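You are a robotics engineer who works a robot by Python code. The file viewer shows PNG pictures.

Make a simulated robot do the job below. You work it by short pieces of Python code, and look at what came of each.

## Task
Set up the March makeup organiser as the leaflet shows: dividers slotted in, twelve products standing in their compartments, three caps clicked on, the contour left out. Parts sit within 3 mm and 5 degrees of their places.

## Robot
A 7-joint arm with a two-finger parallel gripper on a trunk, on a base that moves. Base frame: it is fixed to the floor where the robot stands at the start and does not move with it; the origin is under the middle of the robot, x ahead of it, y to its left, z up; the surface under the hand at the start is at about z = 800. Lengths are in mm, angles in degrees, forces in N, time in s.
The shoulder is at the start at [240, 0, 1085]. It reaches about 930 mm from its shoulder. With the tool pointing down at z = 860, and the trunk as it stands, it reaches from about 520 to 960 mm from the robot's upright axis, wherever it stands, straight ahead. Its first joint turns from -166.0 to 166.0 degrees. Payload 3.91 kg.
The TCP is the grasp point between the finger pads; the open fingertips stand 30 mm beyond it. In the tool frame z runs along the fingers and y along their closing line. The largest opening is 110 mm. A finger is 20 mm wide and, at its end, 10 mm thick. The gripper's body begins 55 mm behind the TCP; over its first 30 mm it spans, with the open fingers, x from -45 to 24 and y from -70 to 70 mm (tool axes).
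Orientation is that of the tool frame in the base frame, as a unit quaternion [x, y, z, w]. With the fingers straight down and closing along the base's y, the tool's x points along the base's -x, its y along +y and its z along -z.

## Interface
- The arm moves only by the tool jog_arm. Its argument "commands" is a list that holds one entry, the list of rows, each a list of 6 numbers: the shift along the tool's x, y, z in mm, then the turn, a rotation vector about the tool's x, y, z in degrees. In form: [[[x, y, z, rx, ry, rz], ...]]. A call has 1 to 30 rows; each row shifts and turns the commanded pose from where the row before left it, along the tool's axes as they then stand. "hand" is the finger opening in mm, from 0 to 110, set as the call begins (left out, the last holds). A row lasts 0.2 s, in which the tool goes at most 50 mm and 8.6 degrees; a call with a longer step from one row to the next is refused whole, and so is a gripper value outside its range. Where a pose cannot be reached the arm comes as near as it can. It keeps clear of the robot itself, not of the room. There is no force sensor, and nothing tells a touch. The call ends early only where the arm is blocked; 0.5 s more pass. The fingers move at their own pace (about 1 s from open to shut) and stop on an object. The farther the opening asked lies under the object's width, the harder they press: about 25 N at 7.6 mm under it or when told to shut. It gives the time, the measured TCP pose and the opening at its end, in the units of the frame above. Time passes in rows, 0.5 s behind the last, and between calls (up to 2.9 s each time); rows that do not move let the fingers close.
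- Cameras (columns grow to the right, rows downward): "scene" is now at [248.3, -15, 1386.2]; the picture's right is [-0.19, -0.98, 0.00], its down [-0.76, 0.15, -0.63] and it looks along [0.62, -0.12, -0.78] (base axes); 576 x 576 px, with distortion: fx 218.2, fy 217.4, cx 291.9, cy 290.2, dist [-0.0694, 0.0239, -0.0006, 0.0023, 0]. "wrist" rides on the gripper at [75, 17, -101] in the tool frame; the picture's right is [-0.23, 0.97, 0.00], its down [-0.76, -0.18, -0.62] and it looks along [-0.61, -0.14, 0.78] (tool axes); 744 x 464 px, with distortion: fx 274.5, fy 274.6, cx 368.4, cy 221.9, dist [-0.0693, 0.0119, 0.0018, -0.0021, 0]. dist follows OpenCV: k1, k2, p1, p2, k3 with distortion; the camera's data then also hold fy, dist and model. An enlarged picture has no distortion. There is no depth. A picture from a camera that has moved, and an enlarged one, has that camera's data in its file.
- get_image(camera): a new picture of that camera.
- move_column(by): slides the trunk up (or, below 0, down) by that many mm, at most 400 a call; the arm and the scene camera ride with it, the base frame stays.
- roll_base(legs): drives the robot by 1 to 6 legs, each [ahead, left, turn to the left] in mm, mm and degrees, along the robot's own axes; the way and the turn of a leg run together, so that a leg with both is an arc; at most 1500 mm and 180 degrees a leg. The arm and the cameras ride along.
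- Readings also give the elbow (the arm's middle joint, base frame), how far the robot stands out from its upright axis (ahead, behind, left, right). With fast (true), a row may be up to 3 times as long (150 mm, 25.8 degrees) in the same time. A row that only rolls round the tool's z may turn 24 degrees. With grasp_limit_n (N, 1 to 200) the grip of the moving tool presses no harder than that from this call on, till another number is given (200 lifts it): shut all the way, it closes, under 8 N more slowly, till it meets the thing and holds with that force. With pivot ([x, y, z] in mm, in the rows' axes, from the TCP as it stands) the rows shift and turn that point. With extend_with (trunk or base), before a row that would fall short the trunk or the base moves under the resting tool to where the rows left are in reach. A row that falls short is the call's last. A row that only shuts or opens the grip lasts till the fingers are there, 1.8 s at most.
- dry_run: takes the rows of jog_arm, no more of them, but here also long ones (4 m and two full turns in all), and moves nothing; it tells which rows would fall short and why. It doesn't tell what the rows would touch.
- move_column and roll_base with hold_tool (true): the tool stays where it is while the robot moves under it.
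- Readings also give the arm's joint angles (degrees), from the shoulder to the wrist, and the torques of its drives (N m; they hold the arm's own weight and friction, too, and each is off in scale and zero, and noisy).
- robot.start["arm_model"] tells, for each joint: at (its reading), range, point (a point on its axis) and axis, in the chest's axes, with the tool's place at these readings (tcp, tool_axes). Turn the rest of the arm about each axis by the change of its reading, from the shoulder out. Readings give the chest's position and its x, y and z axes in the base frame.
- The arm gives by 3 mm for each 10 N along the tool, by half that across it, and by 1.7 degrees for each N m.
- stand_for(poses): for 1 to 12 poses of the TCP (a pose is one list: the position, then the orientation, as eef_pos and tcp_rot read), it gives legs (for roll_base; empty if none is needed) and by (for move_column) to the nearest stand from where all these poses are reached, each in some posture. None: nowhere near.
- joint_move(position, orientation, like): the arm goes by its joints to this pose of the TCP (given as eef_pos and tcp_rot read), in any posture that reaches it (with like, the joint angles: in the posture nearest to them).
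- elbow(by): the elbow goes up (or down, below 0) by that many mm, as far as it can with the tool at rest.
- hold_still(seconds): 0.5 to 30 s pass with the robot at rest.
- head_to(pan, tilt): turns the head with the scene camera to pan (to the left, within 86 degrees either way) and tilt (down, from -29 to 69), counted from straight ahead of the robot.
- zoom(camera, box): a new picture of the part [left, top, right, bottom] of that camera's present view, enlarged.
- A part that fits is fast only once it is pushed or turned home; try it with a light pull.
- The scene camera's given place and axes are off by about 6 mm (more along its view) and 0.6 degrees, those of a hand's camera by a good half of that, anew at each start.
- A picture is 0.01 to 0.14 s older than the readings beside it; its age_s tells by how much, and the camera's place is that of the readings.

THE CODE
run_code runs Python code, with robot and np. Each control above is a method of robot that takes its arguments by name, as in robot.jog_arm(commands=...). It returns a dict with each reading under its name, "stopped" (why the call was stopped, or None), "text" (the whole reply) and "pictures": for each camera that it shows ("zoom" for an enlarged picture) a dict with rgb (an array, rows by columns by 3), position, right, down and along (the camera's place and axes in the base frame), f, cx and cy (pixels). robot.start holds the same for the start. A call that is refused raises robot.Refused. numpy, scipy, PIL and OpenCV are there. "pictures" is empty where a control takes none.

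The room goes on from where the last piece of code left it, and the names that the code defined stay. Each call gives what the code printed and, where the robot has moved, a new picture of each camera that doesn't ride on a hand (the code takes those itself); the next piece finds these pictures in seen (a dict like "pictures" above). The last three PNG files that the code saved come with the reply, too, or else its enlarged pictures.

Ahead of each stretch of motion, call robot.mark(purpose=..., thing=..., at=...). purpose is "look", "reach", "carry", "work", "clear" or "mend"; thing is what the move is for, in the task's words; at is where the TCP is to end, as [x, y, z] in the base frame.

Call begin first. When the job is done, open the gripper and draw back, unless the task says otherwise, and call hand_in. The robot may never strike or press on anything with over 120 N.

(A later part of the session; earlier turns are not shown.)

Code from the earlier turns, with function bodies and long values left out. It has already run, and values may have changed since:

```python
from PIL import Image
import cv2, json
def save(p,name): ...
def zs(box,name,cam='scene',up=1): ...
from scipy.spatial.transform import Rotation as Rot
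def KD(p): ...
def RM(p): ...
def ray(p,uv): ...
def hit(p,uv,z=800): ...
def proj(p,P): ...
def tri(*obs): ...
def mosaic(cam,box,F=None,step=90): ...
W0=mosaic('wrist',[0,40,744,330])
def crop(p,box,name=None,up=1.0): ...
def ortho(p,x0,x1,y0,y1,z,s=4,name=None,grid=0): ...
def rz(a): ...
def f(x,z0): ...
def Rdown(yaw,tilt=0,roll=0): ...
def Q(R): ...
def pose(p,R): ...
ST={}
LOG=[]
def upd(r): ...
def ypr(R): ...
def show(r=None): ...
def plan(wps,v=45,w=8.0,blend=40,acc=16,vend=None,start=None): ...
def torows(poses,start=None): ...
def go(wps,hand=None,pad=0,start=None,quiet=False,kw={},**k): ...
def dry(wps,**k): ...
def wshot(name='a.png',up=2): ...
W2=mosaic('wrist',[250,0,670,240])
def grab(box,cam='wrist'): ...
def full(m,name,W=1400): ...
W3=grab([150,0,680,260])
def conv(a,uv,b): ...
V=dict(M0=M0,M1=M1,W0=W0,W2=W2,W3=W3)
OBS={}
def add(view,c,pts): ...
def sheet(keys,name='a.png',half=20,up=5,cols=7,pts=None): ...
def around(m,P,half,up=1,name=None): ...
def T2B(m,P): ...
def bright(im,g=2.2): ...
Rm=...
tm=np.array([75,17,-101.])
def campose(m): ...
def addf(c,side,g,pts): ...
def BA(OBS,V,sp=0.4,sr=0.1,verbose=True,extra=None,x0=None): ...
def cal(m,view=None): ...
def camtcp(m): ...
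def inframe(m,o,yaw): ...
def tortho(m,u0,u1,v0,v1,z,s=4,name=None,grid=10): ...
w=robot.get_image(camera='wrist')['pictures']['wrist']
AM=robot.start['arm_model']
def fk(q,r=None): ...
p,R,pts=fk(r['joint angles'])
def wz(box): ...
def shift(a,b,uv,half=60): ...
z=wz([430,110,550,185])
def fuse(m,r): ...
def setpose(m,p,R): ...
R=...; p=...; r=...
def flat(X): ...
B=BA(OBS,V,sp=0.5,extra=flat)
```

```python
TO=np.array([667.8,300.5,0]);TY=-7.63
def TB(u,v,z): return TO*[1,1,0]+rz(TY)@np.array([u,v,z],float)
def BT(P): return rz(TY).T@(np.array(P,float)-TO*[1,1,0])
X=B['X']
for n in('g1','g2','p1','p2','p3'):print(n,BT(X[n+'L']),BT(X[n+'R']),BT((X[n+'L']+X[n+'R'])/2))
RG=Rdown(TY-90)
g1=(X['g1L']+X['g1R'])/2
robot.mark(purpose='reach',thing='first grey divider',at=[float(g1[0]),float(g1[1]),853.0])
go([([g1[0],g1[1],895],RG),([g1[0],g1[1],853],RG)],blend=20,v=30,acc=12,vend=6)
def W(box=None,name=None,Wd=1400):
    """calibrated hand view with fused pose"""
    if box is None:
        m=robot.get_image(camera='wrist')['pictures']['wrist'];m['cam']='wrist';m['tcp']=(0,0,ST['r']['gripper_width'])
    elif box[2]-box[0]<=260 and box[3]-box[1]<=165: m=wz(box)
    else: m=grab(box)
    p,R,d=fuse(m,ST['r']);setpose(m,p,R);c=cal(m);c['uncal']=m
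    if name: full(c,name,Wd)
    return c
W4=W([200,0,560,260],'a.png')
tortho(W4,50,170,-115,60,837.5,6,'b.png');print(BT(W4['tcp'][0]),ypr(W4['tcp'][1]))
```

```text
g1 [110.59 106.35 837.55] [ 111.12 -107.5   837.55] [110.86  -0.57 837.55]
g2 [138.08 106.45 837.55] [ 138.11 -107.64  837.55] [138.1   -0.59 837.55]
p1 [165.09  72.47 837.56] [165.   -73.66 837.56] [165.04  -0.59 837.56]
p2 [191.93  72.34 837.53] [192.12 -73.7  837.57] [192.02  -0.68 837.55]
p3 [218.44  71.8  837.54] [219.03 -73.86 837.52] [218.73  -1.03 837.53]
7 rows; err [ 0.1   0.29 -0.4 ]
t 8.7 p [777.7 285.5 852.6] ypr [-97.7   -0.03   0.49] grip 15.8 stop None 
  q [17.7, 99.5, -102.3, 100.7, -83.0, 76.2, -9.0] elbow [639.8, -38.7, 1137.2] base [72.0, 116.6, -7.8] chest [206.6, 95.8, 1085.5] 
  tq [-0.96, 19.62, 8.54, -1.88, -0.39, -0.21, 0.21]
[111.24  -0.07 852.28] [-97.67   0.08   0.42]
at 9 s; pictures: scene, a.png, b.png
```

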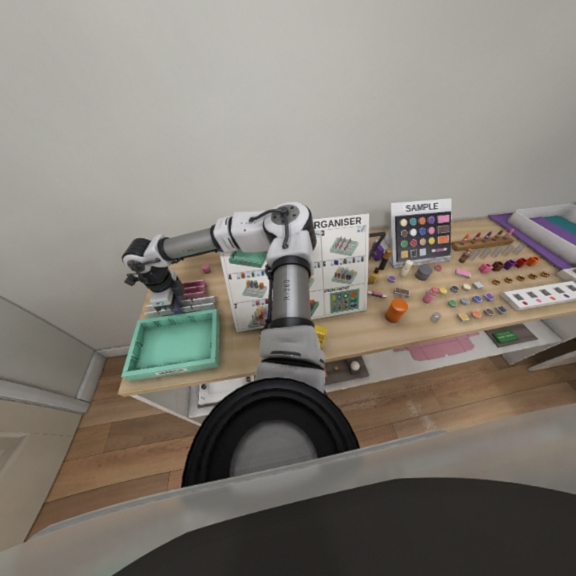

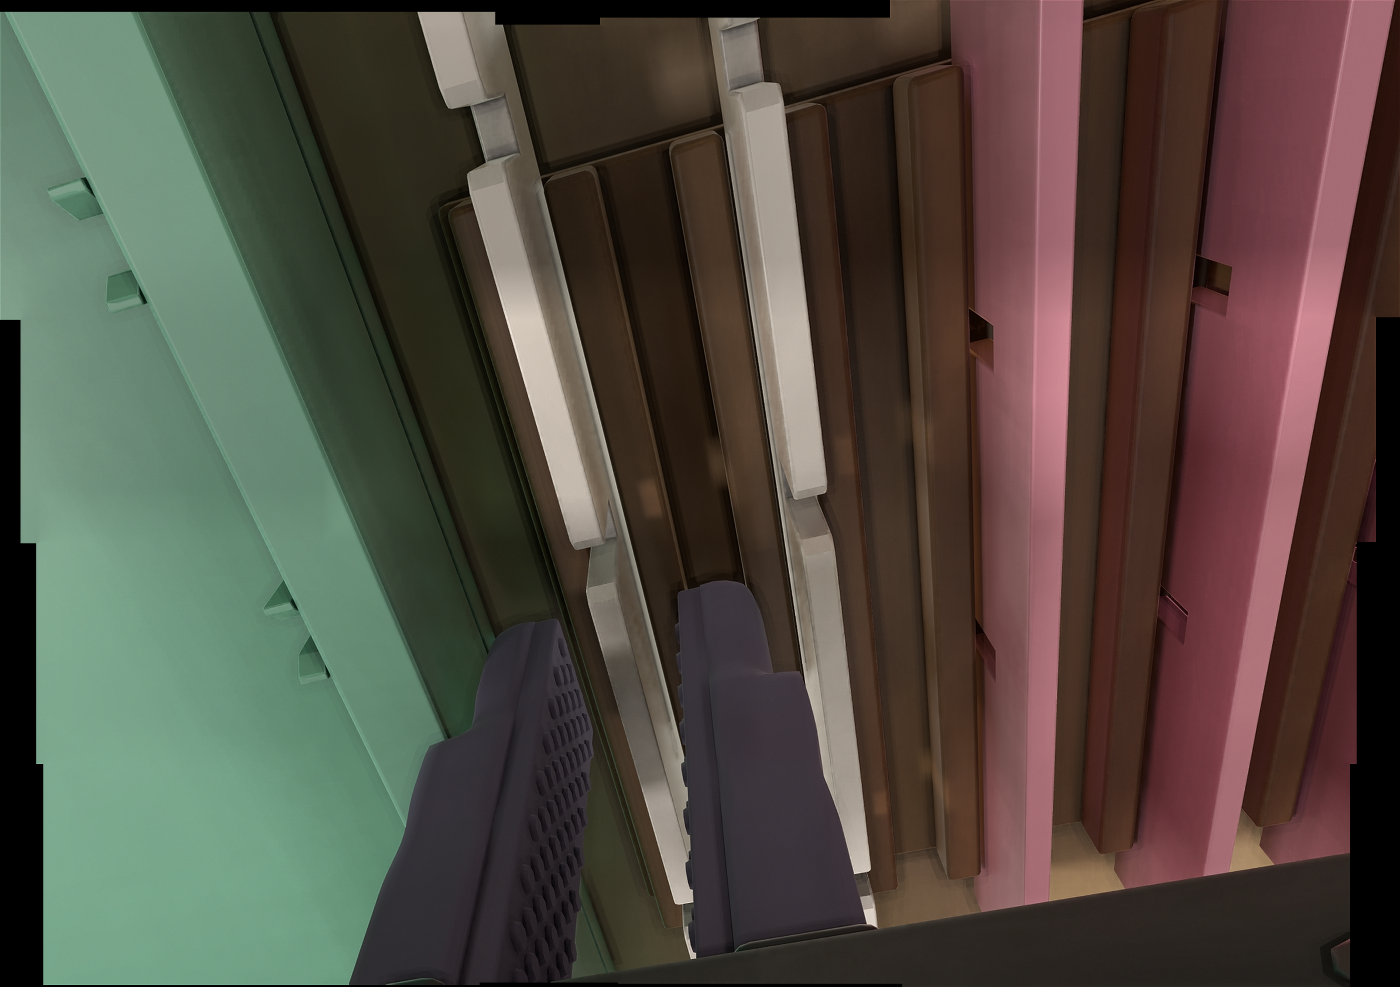

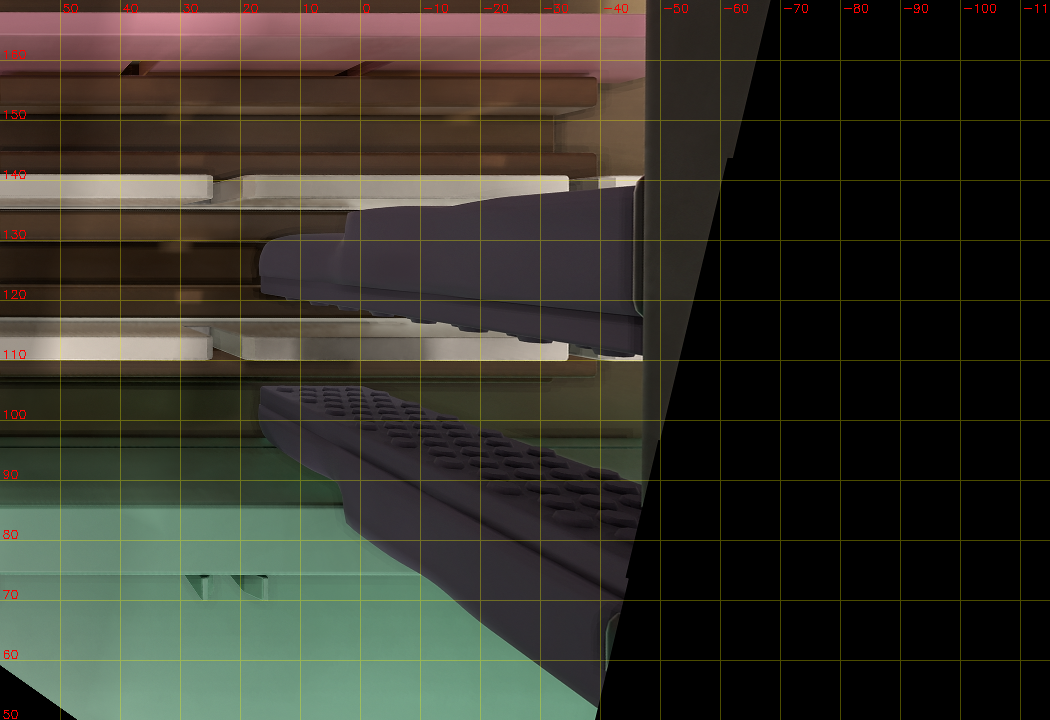

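```python
def meas(l): return np.array(l['eef_pos']),Rot.from_quat(l['tcp_rot']).as_matrix()
pc,Rc=meas(LOG[1])
for l,(pt,Rt) in zip([LOG[1],LOG[2],LOG[4]],[([660,255,990],Rdown(-65)),([760,272,945],Rdown(-98.4)),([g1[0],g1[1],853],RG)]):
    p,R=meas(l);pc=pc+Rc@R.T@(np.array(pt)-p);Rc=Rc@R.T@Rt;print(pc,ypr(Rc))
CMD=[pc,Rc]
def go(wps,hand=None,pad=0,pre=0,quiet=False,kw={},**k):
    st=(CMD[0],CMD[1]);ps=[st]*pre+plan(wps,start=st,**k);ps=ps+[ps[-1]]*pad
    rows=torows(ps,st)
    nch=int(np.ceil(len(rows)/30));sz=int(np.ceil(len(rows)/nch))
    for i in range(0,len(rows),sz):
        a=dict(commands=[rows[i:i+sz]],**kw)
        if hand is not None and i==0:a['hand']=float(hand)
        r=upd(robot.jog_arm(**a));CMD[:]=ps[min(i+sz,len(ps))-1]
        if r['stopped']:
            print('STOPPED',r['stopped'],r['text']);CMD[:]=[ST['p'].copy(),ST['R'].copy()];break
    if not quiet: print(len(rows),'rows; err(tray axes)',rz(TY).T@(ST['p']-np.array(wps[-1][0])),'uvz',BT(ST['p']));show()
    return r
def grip(w,**kw):
    r=upd(robot.jog_arm(commands=[[[0.]*6]],hand=float(w),**kw));print('grip',r['gripper_width'],'t',r['time'],'uvz',BT(ST['p']),'d',rz(TY).T@(ST['p']-CMD[0]),r['stopped']);return r
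def dry(wps,**k):
    st=tuple(CMD);ps=plan(wps,start=st,**k);step=max(1,int(np.ceil(len(ps)/30)))
    ps=ps[::-1][::step][::-1]
    r=robot.dry_run(commands=[torows(ps,st)]);print(len(ps),step,r['text']);return r
grip(0)
robot.mark(purpose='carry',thing='first grey divider',at=TB(-32.3,-0.3,855).tolist())
go([(CMD[0]+[0,0,52],RG),(TB(-32.3,-0.3,905),RG),(TB(-32.3,-0.3,894),RG)],blend=[12,8],v=35,acc=12,vend=8)
W5=W([150,0,680,260],'a.png')
S=mosaic('scene',[118,300,228,385]);full(S,'b.png',1200);
```

```text
[660. 255. 990.] [-65.  -0.   0.]
[759.5  272.01 945.36] [-98.15  -0.36   0.04]
[777.35 285.76 853.22] [-97.59  -0.14   0.46]
grip 2.9 t 9.5 uvz [110.92  -0.28 852.5 ] d [ 0.38 -0.21 -0.72] None
10 rows; err(tray axes) [ 0.79  2.03 -0.8 ] uvz [-31.51   1.73 893.2 ]
t 11.9 p [636.8 306.4 893.2] ypr [-97.7    0.01  -0.16] grip 3.2 stop None 
  q [19.7, 106.0, -96.6, 124.3, -80.1, 75.6, 12.3] elbow [630.0, -44.8, 1181.3] base [72.0, 116.6, -7.8] chest [206.6, 95.8, 1085.5] 
  tq [-0.5, 15.31, 7.58, -1.7, -0.37, -0.22, 0.21]
at 12 s; pictures: scene, a.png, b.png
```

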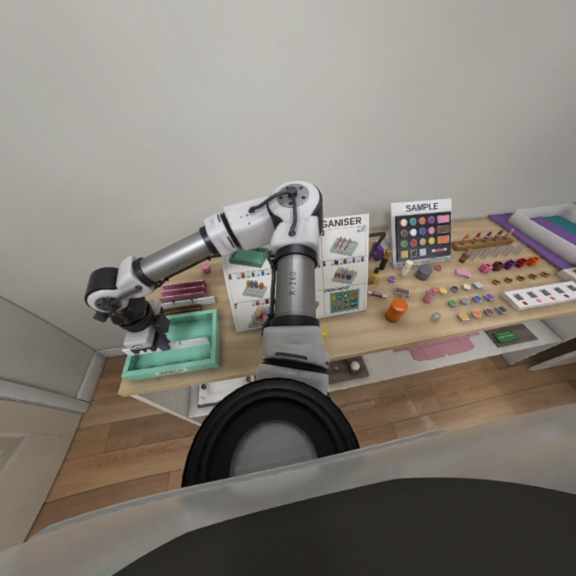

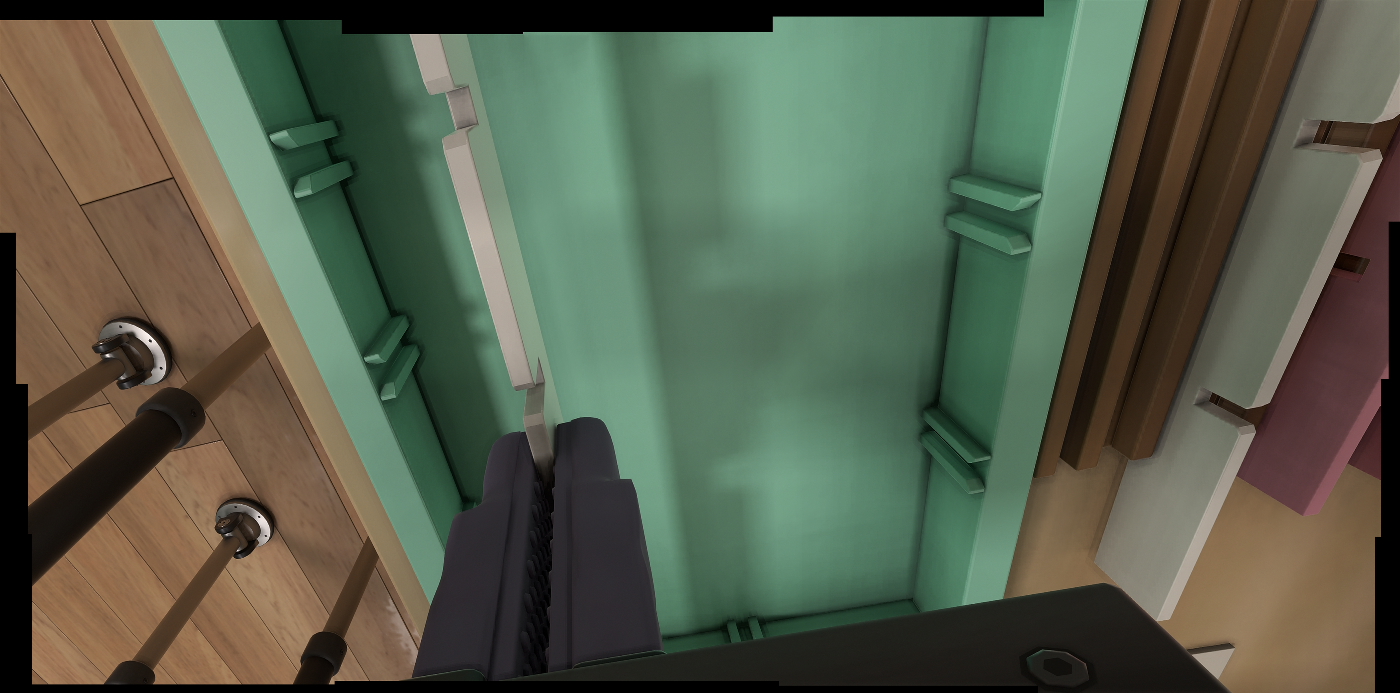

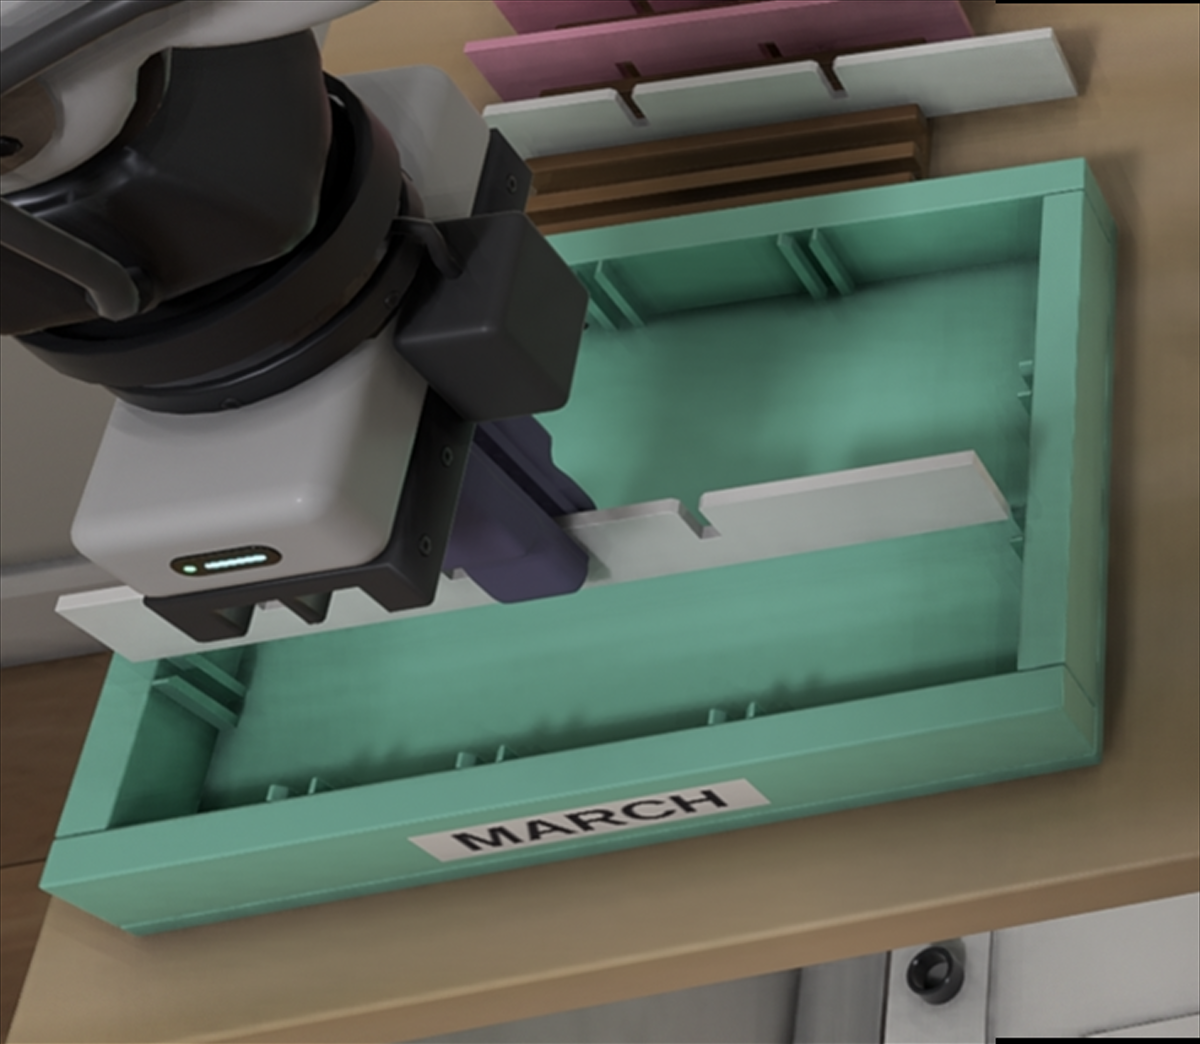

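```python
print(BT(W5['tcp'][0]),ypr(W5['tcp'][1]),BT(camtcp(W5['uncal']['raw'])[0]),BT(fk(ST['r']['joint angles'])[0]))
tortho(W5,-95,145,-115,90,838.3,5,'a.png')
zd=837.5+W5['tcp'][0][2]-852.4
tortho(W5,-50,-15,0,80,zd,12,'b.png',grid=5)
Sc=cal(S);Sf=full(Sc,None,1200)
for uv,z in[((58,601),zd),((975,455),zd),((1008,518),zd-33),((130,661),zd-33),((40,887),839),((1062,694),839),((1085,158),839),((1018,670),839),((106,828),839),((1044,196),839)]:print(BT(hit(Sf,uv,z)))
```

```text
[-31.58   1.6  893.33] [-97.69  -0.01  -0.11] [-31.06   2.25 894.12] [-32.29   0.57 892.94]
[-31.57 109.05 878.43]
[ -32.04 -106.21  878.43]
[ -33.38 -105.16  845.43]
[-32.9  110.74 845.43]
[-85.4  119.67 839.  ]
[ -81.83 -119.21  839.  ]
[  85.76 -119.75  839.  ]
[ -73.35 -107.92  839.  ]
[-73.37 108.43 839.  ]
[  73.97 -108.21  839.  ]
at 12 s; pictures: a.png, b.png
```

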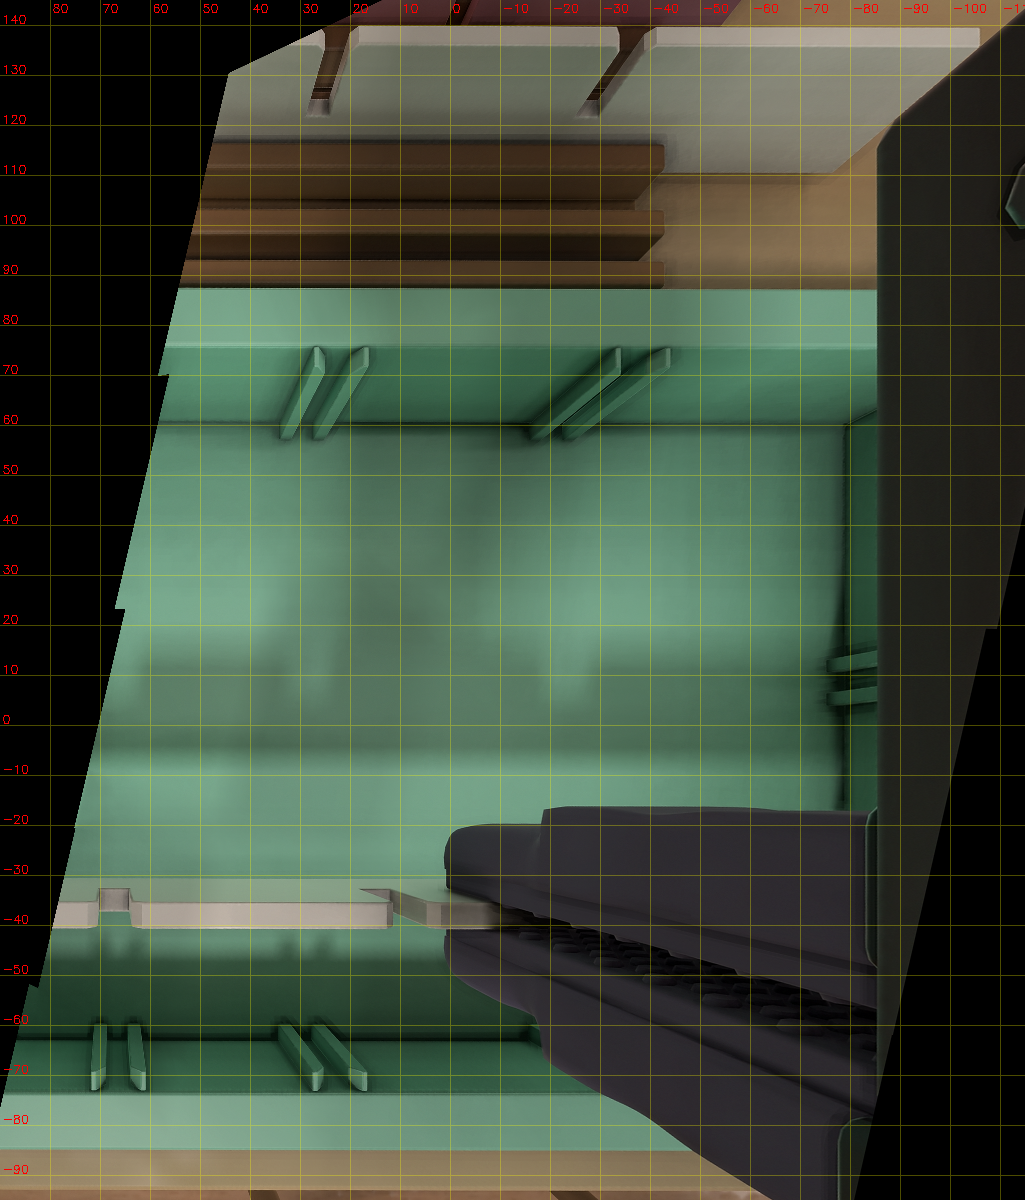

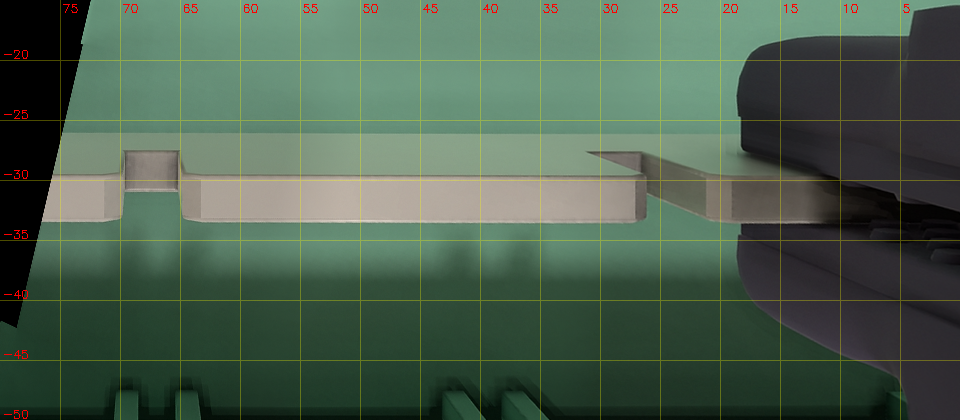

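```python
def rel(du=0,dv=0,dz=0): return CMD[0]+rz(TY)@np.array([du,dv,dz],float)
go([(rel(0,-0.8,-5),None)],v=4,acc=4)
print(BT(fk(ST['r']['joint angles'])[0]))
```

```text
2 rows; err(tray axes) [0.04 0.91 0.  ] uvz [-32.26  -0.19 889.  ]
t 12.6 p [635.8 304.6 889. ] ypr [-97.7    0.01  -0.16] grip 3.2 stop None 
  q [19.8, 105.7, -97.2, 124.4, -80.8, 75.2, 12.3] elbow [626.8, -47.0, 1176.8] base [72.0, 116.6, -7.8] chest [206.7, 95.8, 1085.5] 
  tq [-0.59, 16.12, 7.97, -1.65, -0.35, -0.22, 0.13]
[-31.25  -0.56 888.27]
at 13 s; pictures: scene
```

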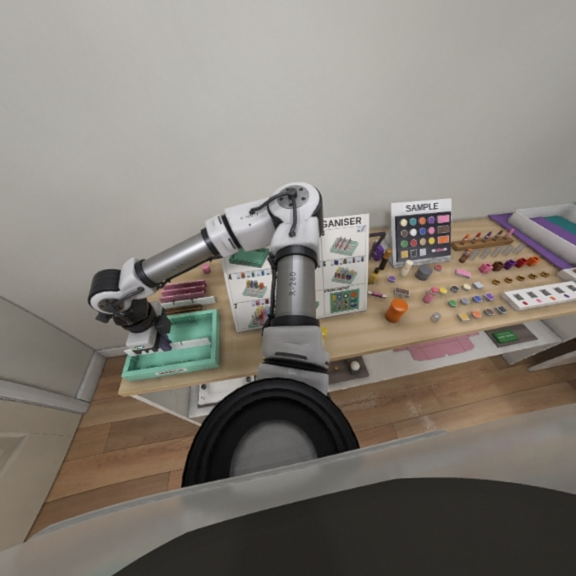

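```python
W6=W([150,10,400,165])
a=tortho(W6,-88,-58,5,80,838.3,12,grid=5);zd=837.5+W6['tcp'][0][2]-852.4
b=tortho(W6,-42,-22,5,80,zd,12,grid=5);Image.fromarray(np.vstack([b,a])).save('a.png');print(BT(W6['tcp'][0]))
```

```text
[-31.75  -0.3  888.38]
at 13 s; pictures: a.png
```

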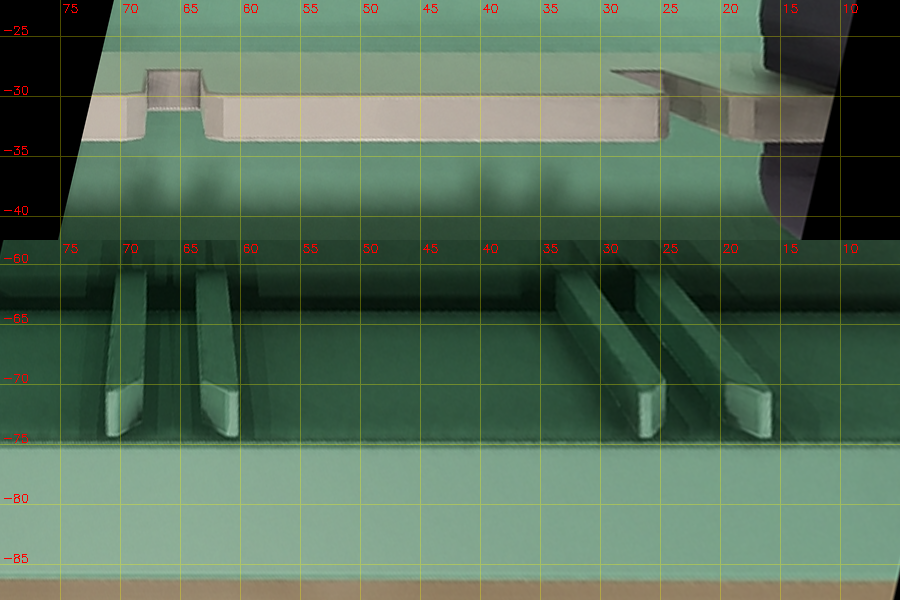

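```python
robot.mark(purpose='work',thing='first grey divider into its slots',at=TB(-32.3,-0.3,853).tolist())
def dz(): return ST['p'][2]-CMD[0][2]
go([(rel(-0.5,0,-9),None)],v=5,acc=4)
if dz()<2:
    go([(rel(0,0,-21),None)],v=9,acc=5,vend=4)
if dz()<2:
    go([(rel(0,0,-9),None)],v=4,acc=4)
```

```text
3 rows; err(tray axes) [ 0.05  1.56 -0.1 ] uvz [-32.75   0.46 879.9 ]
t 13.7 p [635.4 305.3 879.9] ypr [-97.7  -0.    0. ] grip 3.2 stop None 
  q [19.5, 105.1, -98.4, 124.5, -82.0, 74.6, 12.7] elbow [630.0, -43.4, 1173.5] base [72.0, 116.6, -7.8] chest [206.6, 95.8, 1085.5] 
  tq [-0.85, 15.57, 7.83, -1.95, -0.26, -0.34, 0.11]
5 rows; err(tray axes) [ 1.01 -0.33  0.  ] uvz [-31.79  -1.43 859.  ]
t 14.9 p [636.1 303.3 859. ] ypr [-97.7    0.01  -0.16] grip 3.2 stop None 
  q [18.8, 103.6, -101.1, 124.4, -84.7, 73.2, 13.3] elbow [637.1, -47.1, 1161.9] base [72.0, 116.5, -7.8] chest [206.6, 95.8, 1085.5] 
  tq [-0.97, 16.09, 7.77, -1.74, -0.37, -0.18, 0.12]
3 rows; err(tray axes) [0.73 0.23 5.  ] uvz [-32.07  -0.87 855.  ]
t 15.7 p [635.9 303.9 855. ] ypr [-97.7  -0.    0. ] grip 3.2 stop None 
  q [18.5, 103.2, -101.9, 124.2, -85.4, 72.8, 13.5] elbow [633.6, -45.8, 1161.8] base [72.0, 116.5, -7.8] chest [207.0, 95.7, 1085.6] 
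  tq [-0.53, 13.23, 3.41, -0.72, -0.4, -0.39, 0.21]
at 16 s; pictures: scene
```

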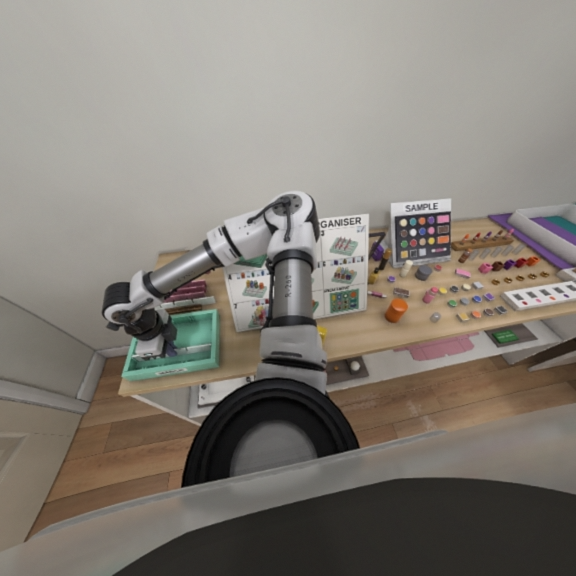

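```python
def SZ(P,half=48,name=None,up=2):
    s=seen['scene'] if 'scene' in seen else None
    s=robot.get_image(camera='scene')['pictures']['scene'];uv=proj(cal(dict(s,cam='scene')),P)[0]
    l=int(np.clip(uv[0]-half,0,576-2*half));t=int(np.clip(uv[1]-half,0,576-2*half))
    z=robot.zoom(camera='scene',box=[l,t,l+2*half,t+2*half])['pictures']['zoom'];z['cam']='scene'
    z=cal(z);return crop(z,[0,0,576,576],name,up)
sz=SZ(TB(-30,0,839),52,'a.png',2.2)
W7=W([150,0,680,260],'b.png')
```

```text
at 16 s; pictures: a.png, b.png
```

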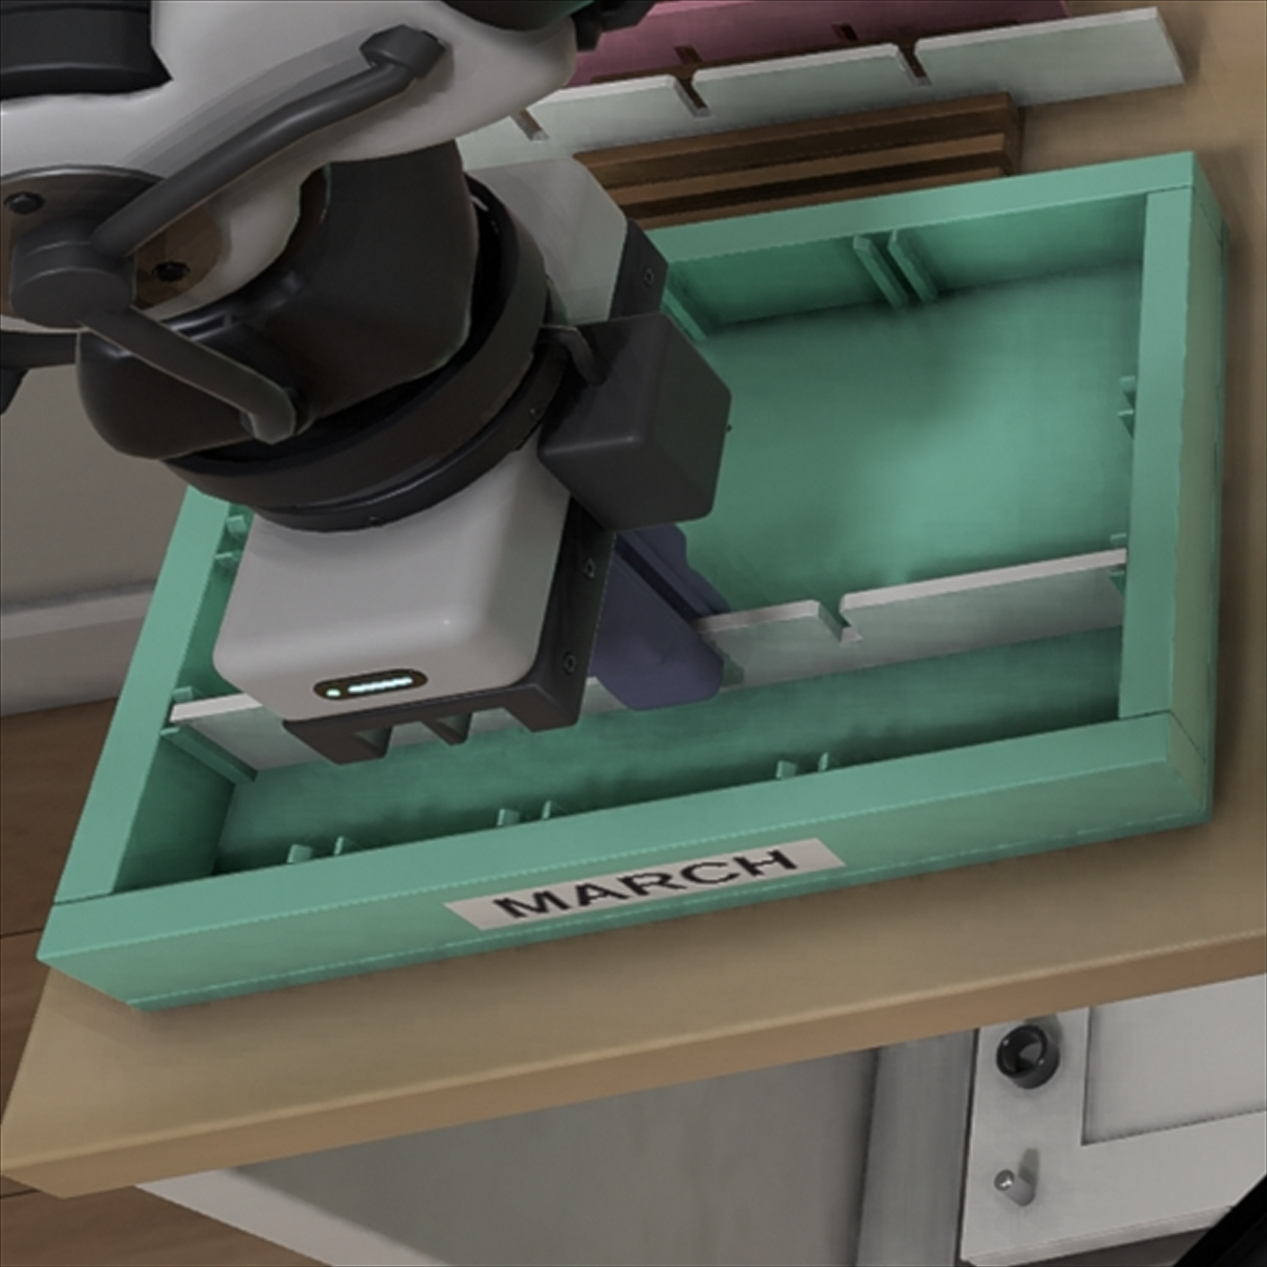

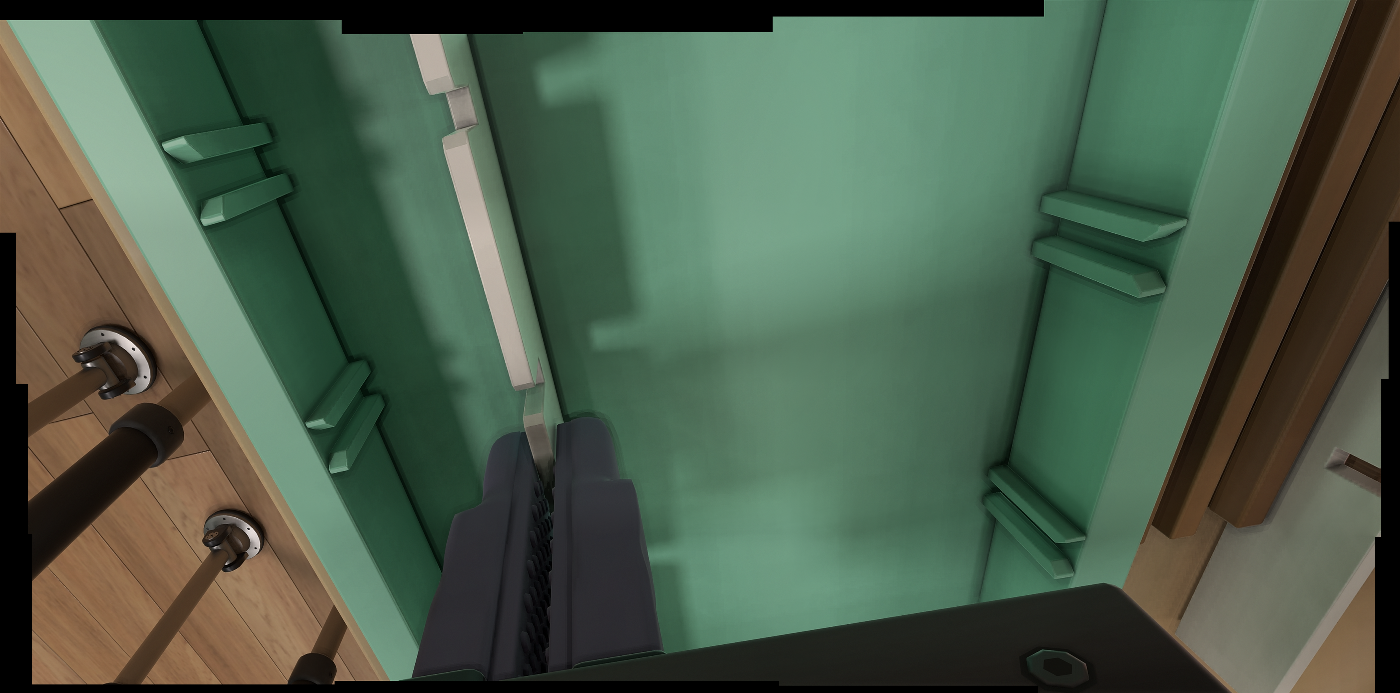

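```python
a=tortho(sz,-50,-15,85,125,839,15,grid=5);b=tortho(sz,-50,-15,-125,-85,839,15,grid=5);Image.fromarray(np.hstack([a,b])).save('a.png')
tortho(W7,-90,90,-50,80,839,6,'b.png',grid=10);print(BT(W7['tcp'][0]))
go([(rel(0,0,7.5),None)],v=4,acc=4)
sz2=SZ(TB(-30,0,839),52,'c.png',2.2)
```

```text
[-31.45  -0.7  854.29]
3 rows; err(tray axes) [2.54 1.79 0.3 ] uvz [-30.26   0.69 857.8 ]
t 16.7 p [637.9 305.2 857.8] ypr [-97.7  -0.    0. ] grip 3.2 stop None 
  q [18.8, 103.6, -101.2, 124.4, -84.8, 73.1, 13.4] elbow [636.4, -43.4, 1164.0] base [72.0, 116.6, -7.8] chest [207.6, 96.7, 1086.6] 
  tq [-0.48, 16.44, 8.01, -1.99, -0.2, -0.08, 0.1]
at 17 s; pictures: scene, a.png, b.png, c.png
```

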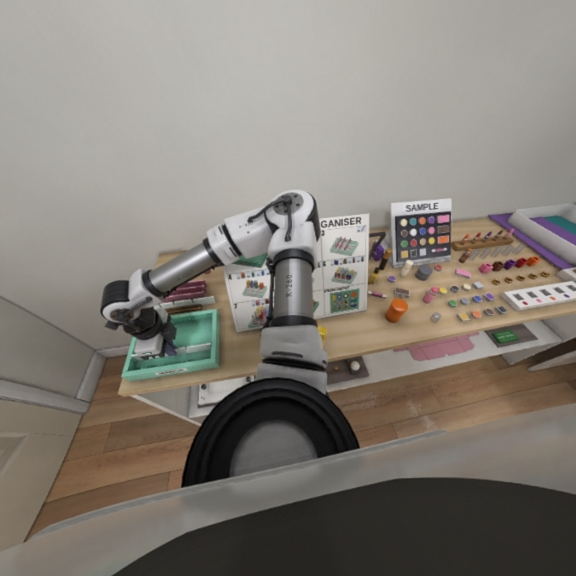

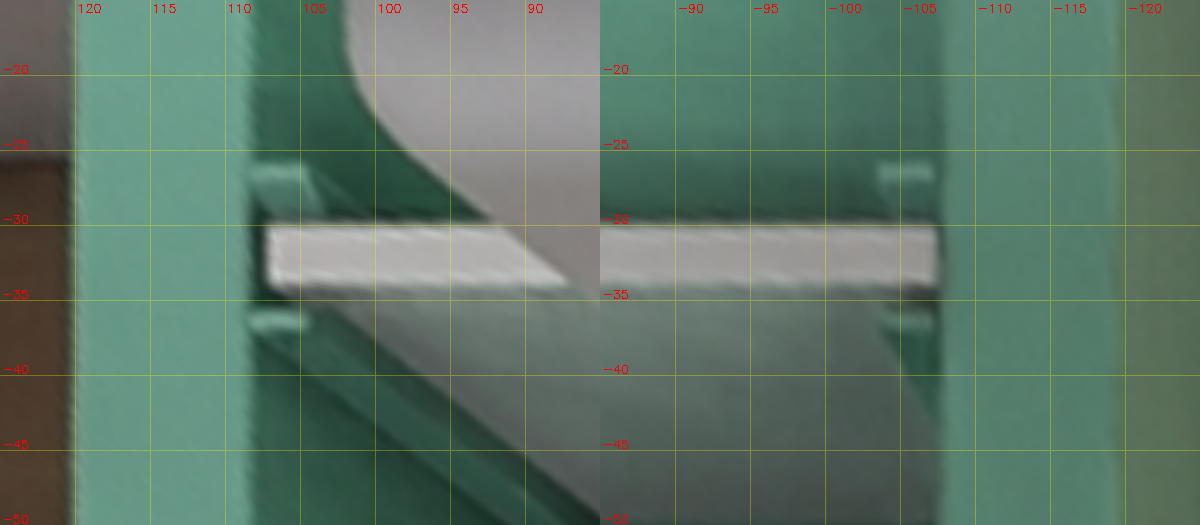

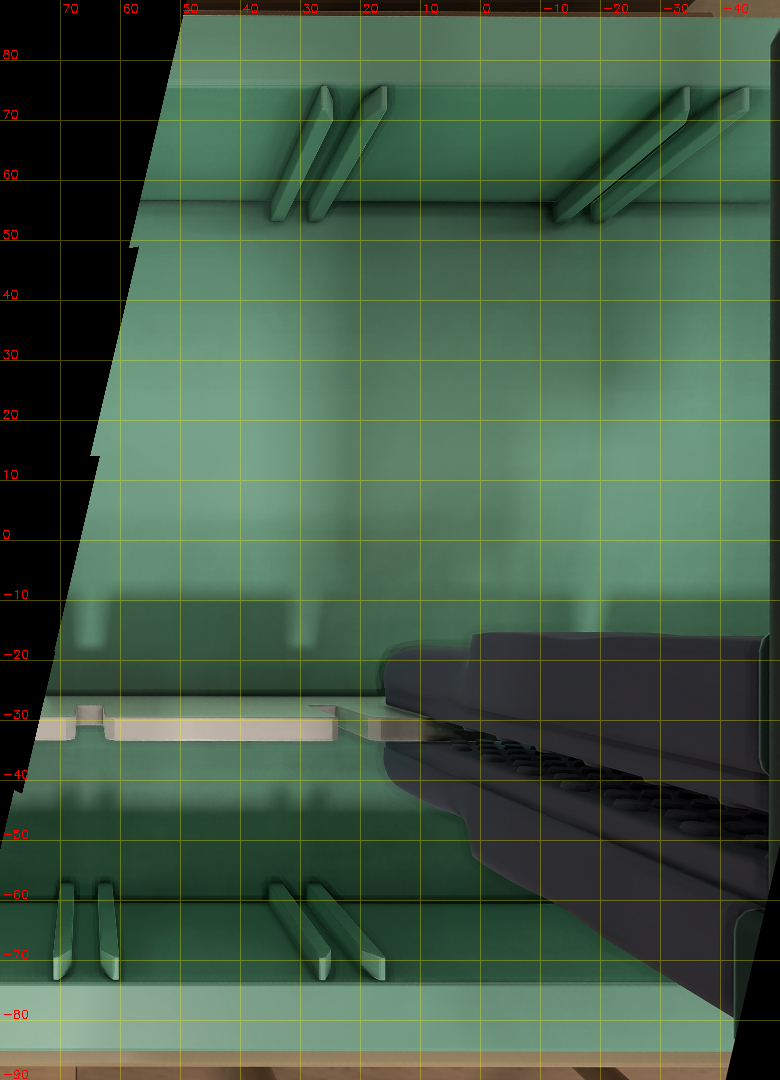

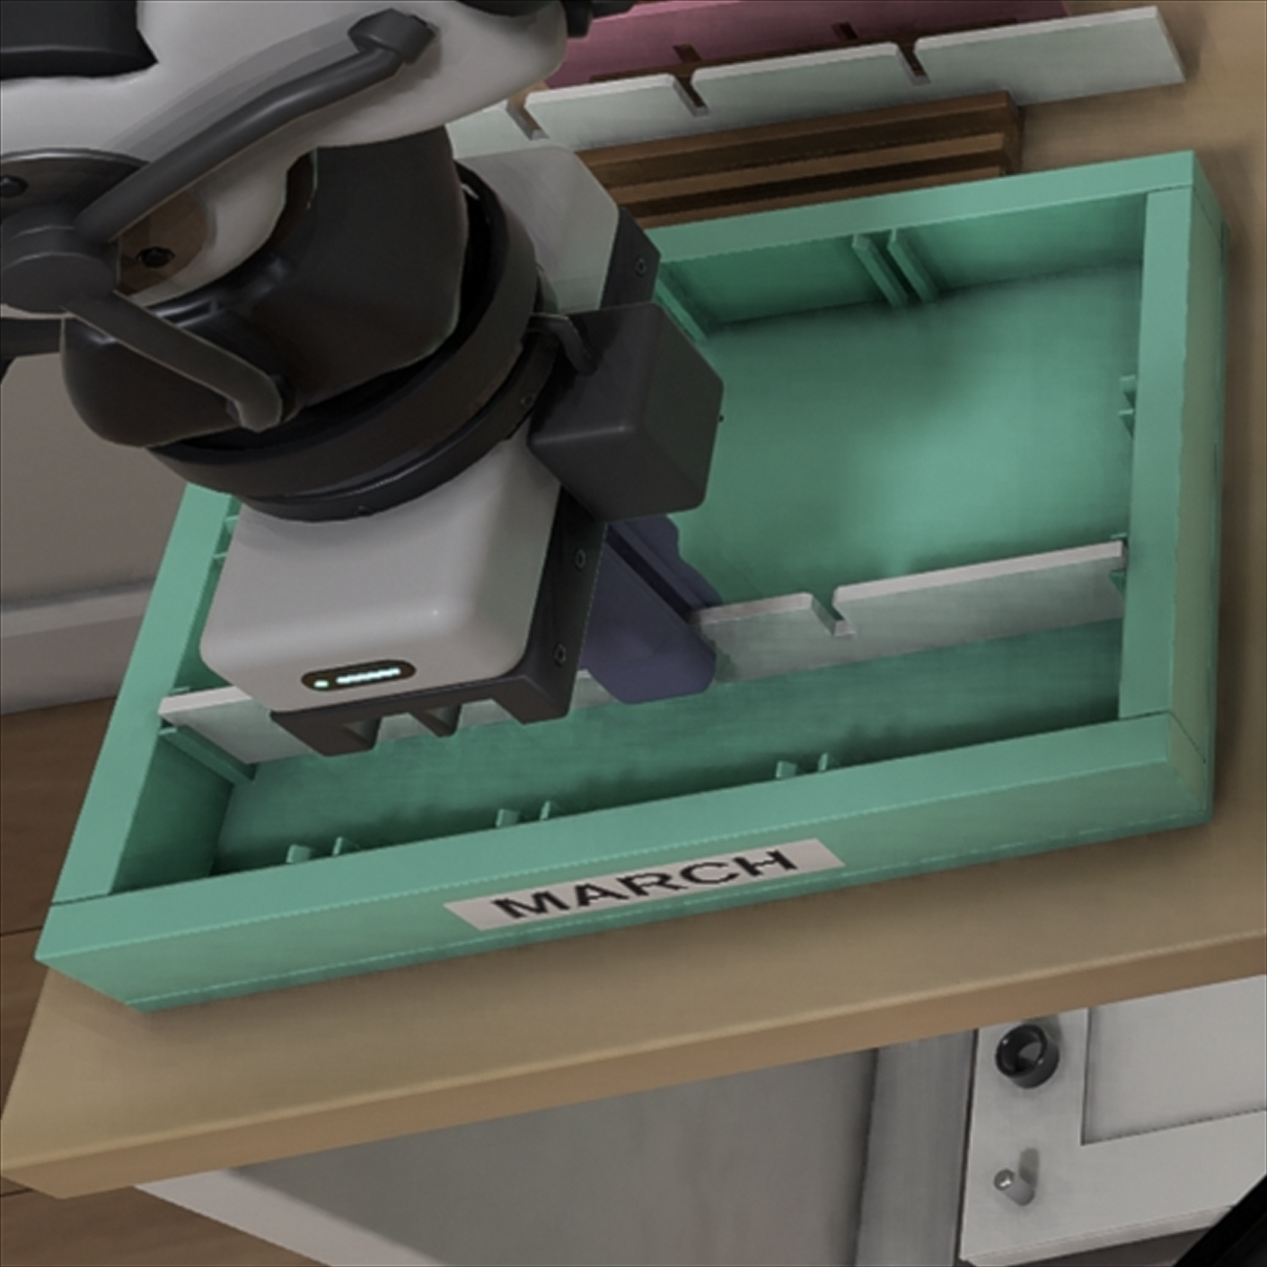

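```python
go([(rel(0,0,-6),None)],v=4,acc=4)
robot.mark(purpose='clear',thing='first grey divider',at=TB(-32.3,-0.3,885).tolist())
grip(16)
robot.mark(purpose='reach',thing='second grey divider',at=TB(138.1,-0.9,853).tolist())
go([(rel(0,0,40),RG),(TB(138.1,-0.9,892),RG),(TB(138.1,-0.9,853),RG)],blend=[14,14],v=40,acc=14,vend=7)
W8=W([150,10,400,165]);W8b=W([280,100,530,255],'a.png')
tortho(W8b,105,175,-45,40,837.5,12,'b.png',grid=5);print(BT(W8b['tcp'][0]),ypr(W8b['tcp'][1]))
```

```text
3 rows; err(tray axes) [-0.06  0.13  2.7 ] uvz [-32.86  -0.97 854.2 ]
t 17.5 p [635.1 303.9 854.2] ypr [-97.7  -0.    0. ] grip 3.2 stop None 
  q [18.6, 103.3, -101.8, 124.3, -85.3, 72.8, 13.5] elbow [637.7, -42.5, 1160.8] base [72.0, 116.6, -7.8] chest [207.2, 96.6, 1086.8] 
  tq [-0.81, 14.76, 5.45, -1.04, -0.48, -0.32, 0.15]
grip 15.8 t 18.3 uvz [-30.58   0.04 851.2 ] d [ 2.22  1.14 -0.3 ] None
11 rows; err(tray axes) [1.5  1.14 0.3 ] uvz [139.6    0.24 853.3 ]
t 20.8 p [806.2 282.2 853.3] ypr [-97.7  -0.    0. ] grip 15.8 stop None 
  q [16.6, 99.1, -102.7, 95.0, -81.8, 76.7, -13.7] elbow [644.0, -35.8, 1135.6] base [72.0, 116.6, -7.8] chest [207.5, 96.7, 1086.6] 
  tq [-0.68, 20.71, 8.88, -1.92, -0.39, -0.27, 0.15]
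[139.51  -0.03 852.99] [-97.68   0.06  -0.09]
at 21 s; pictures: scene, a.png, b.png
```

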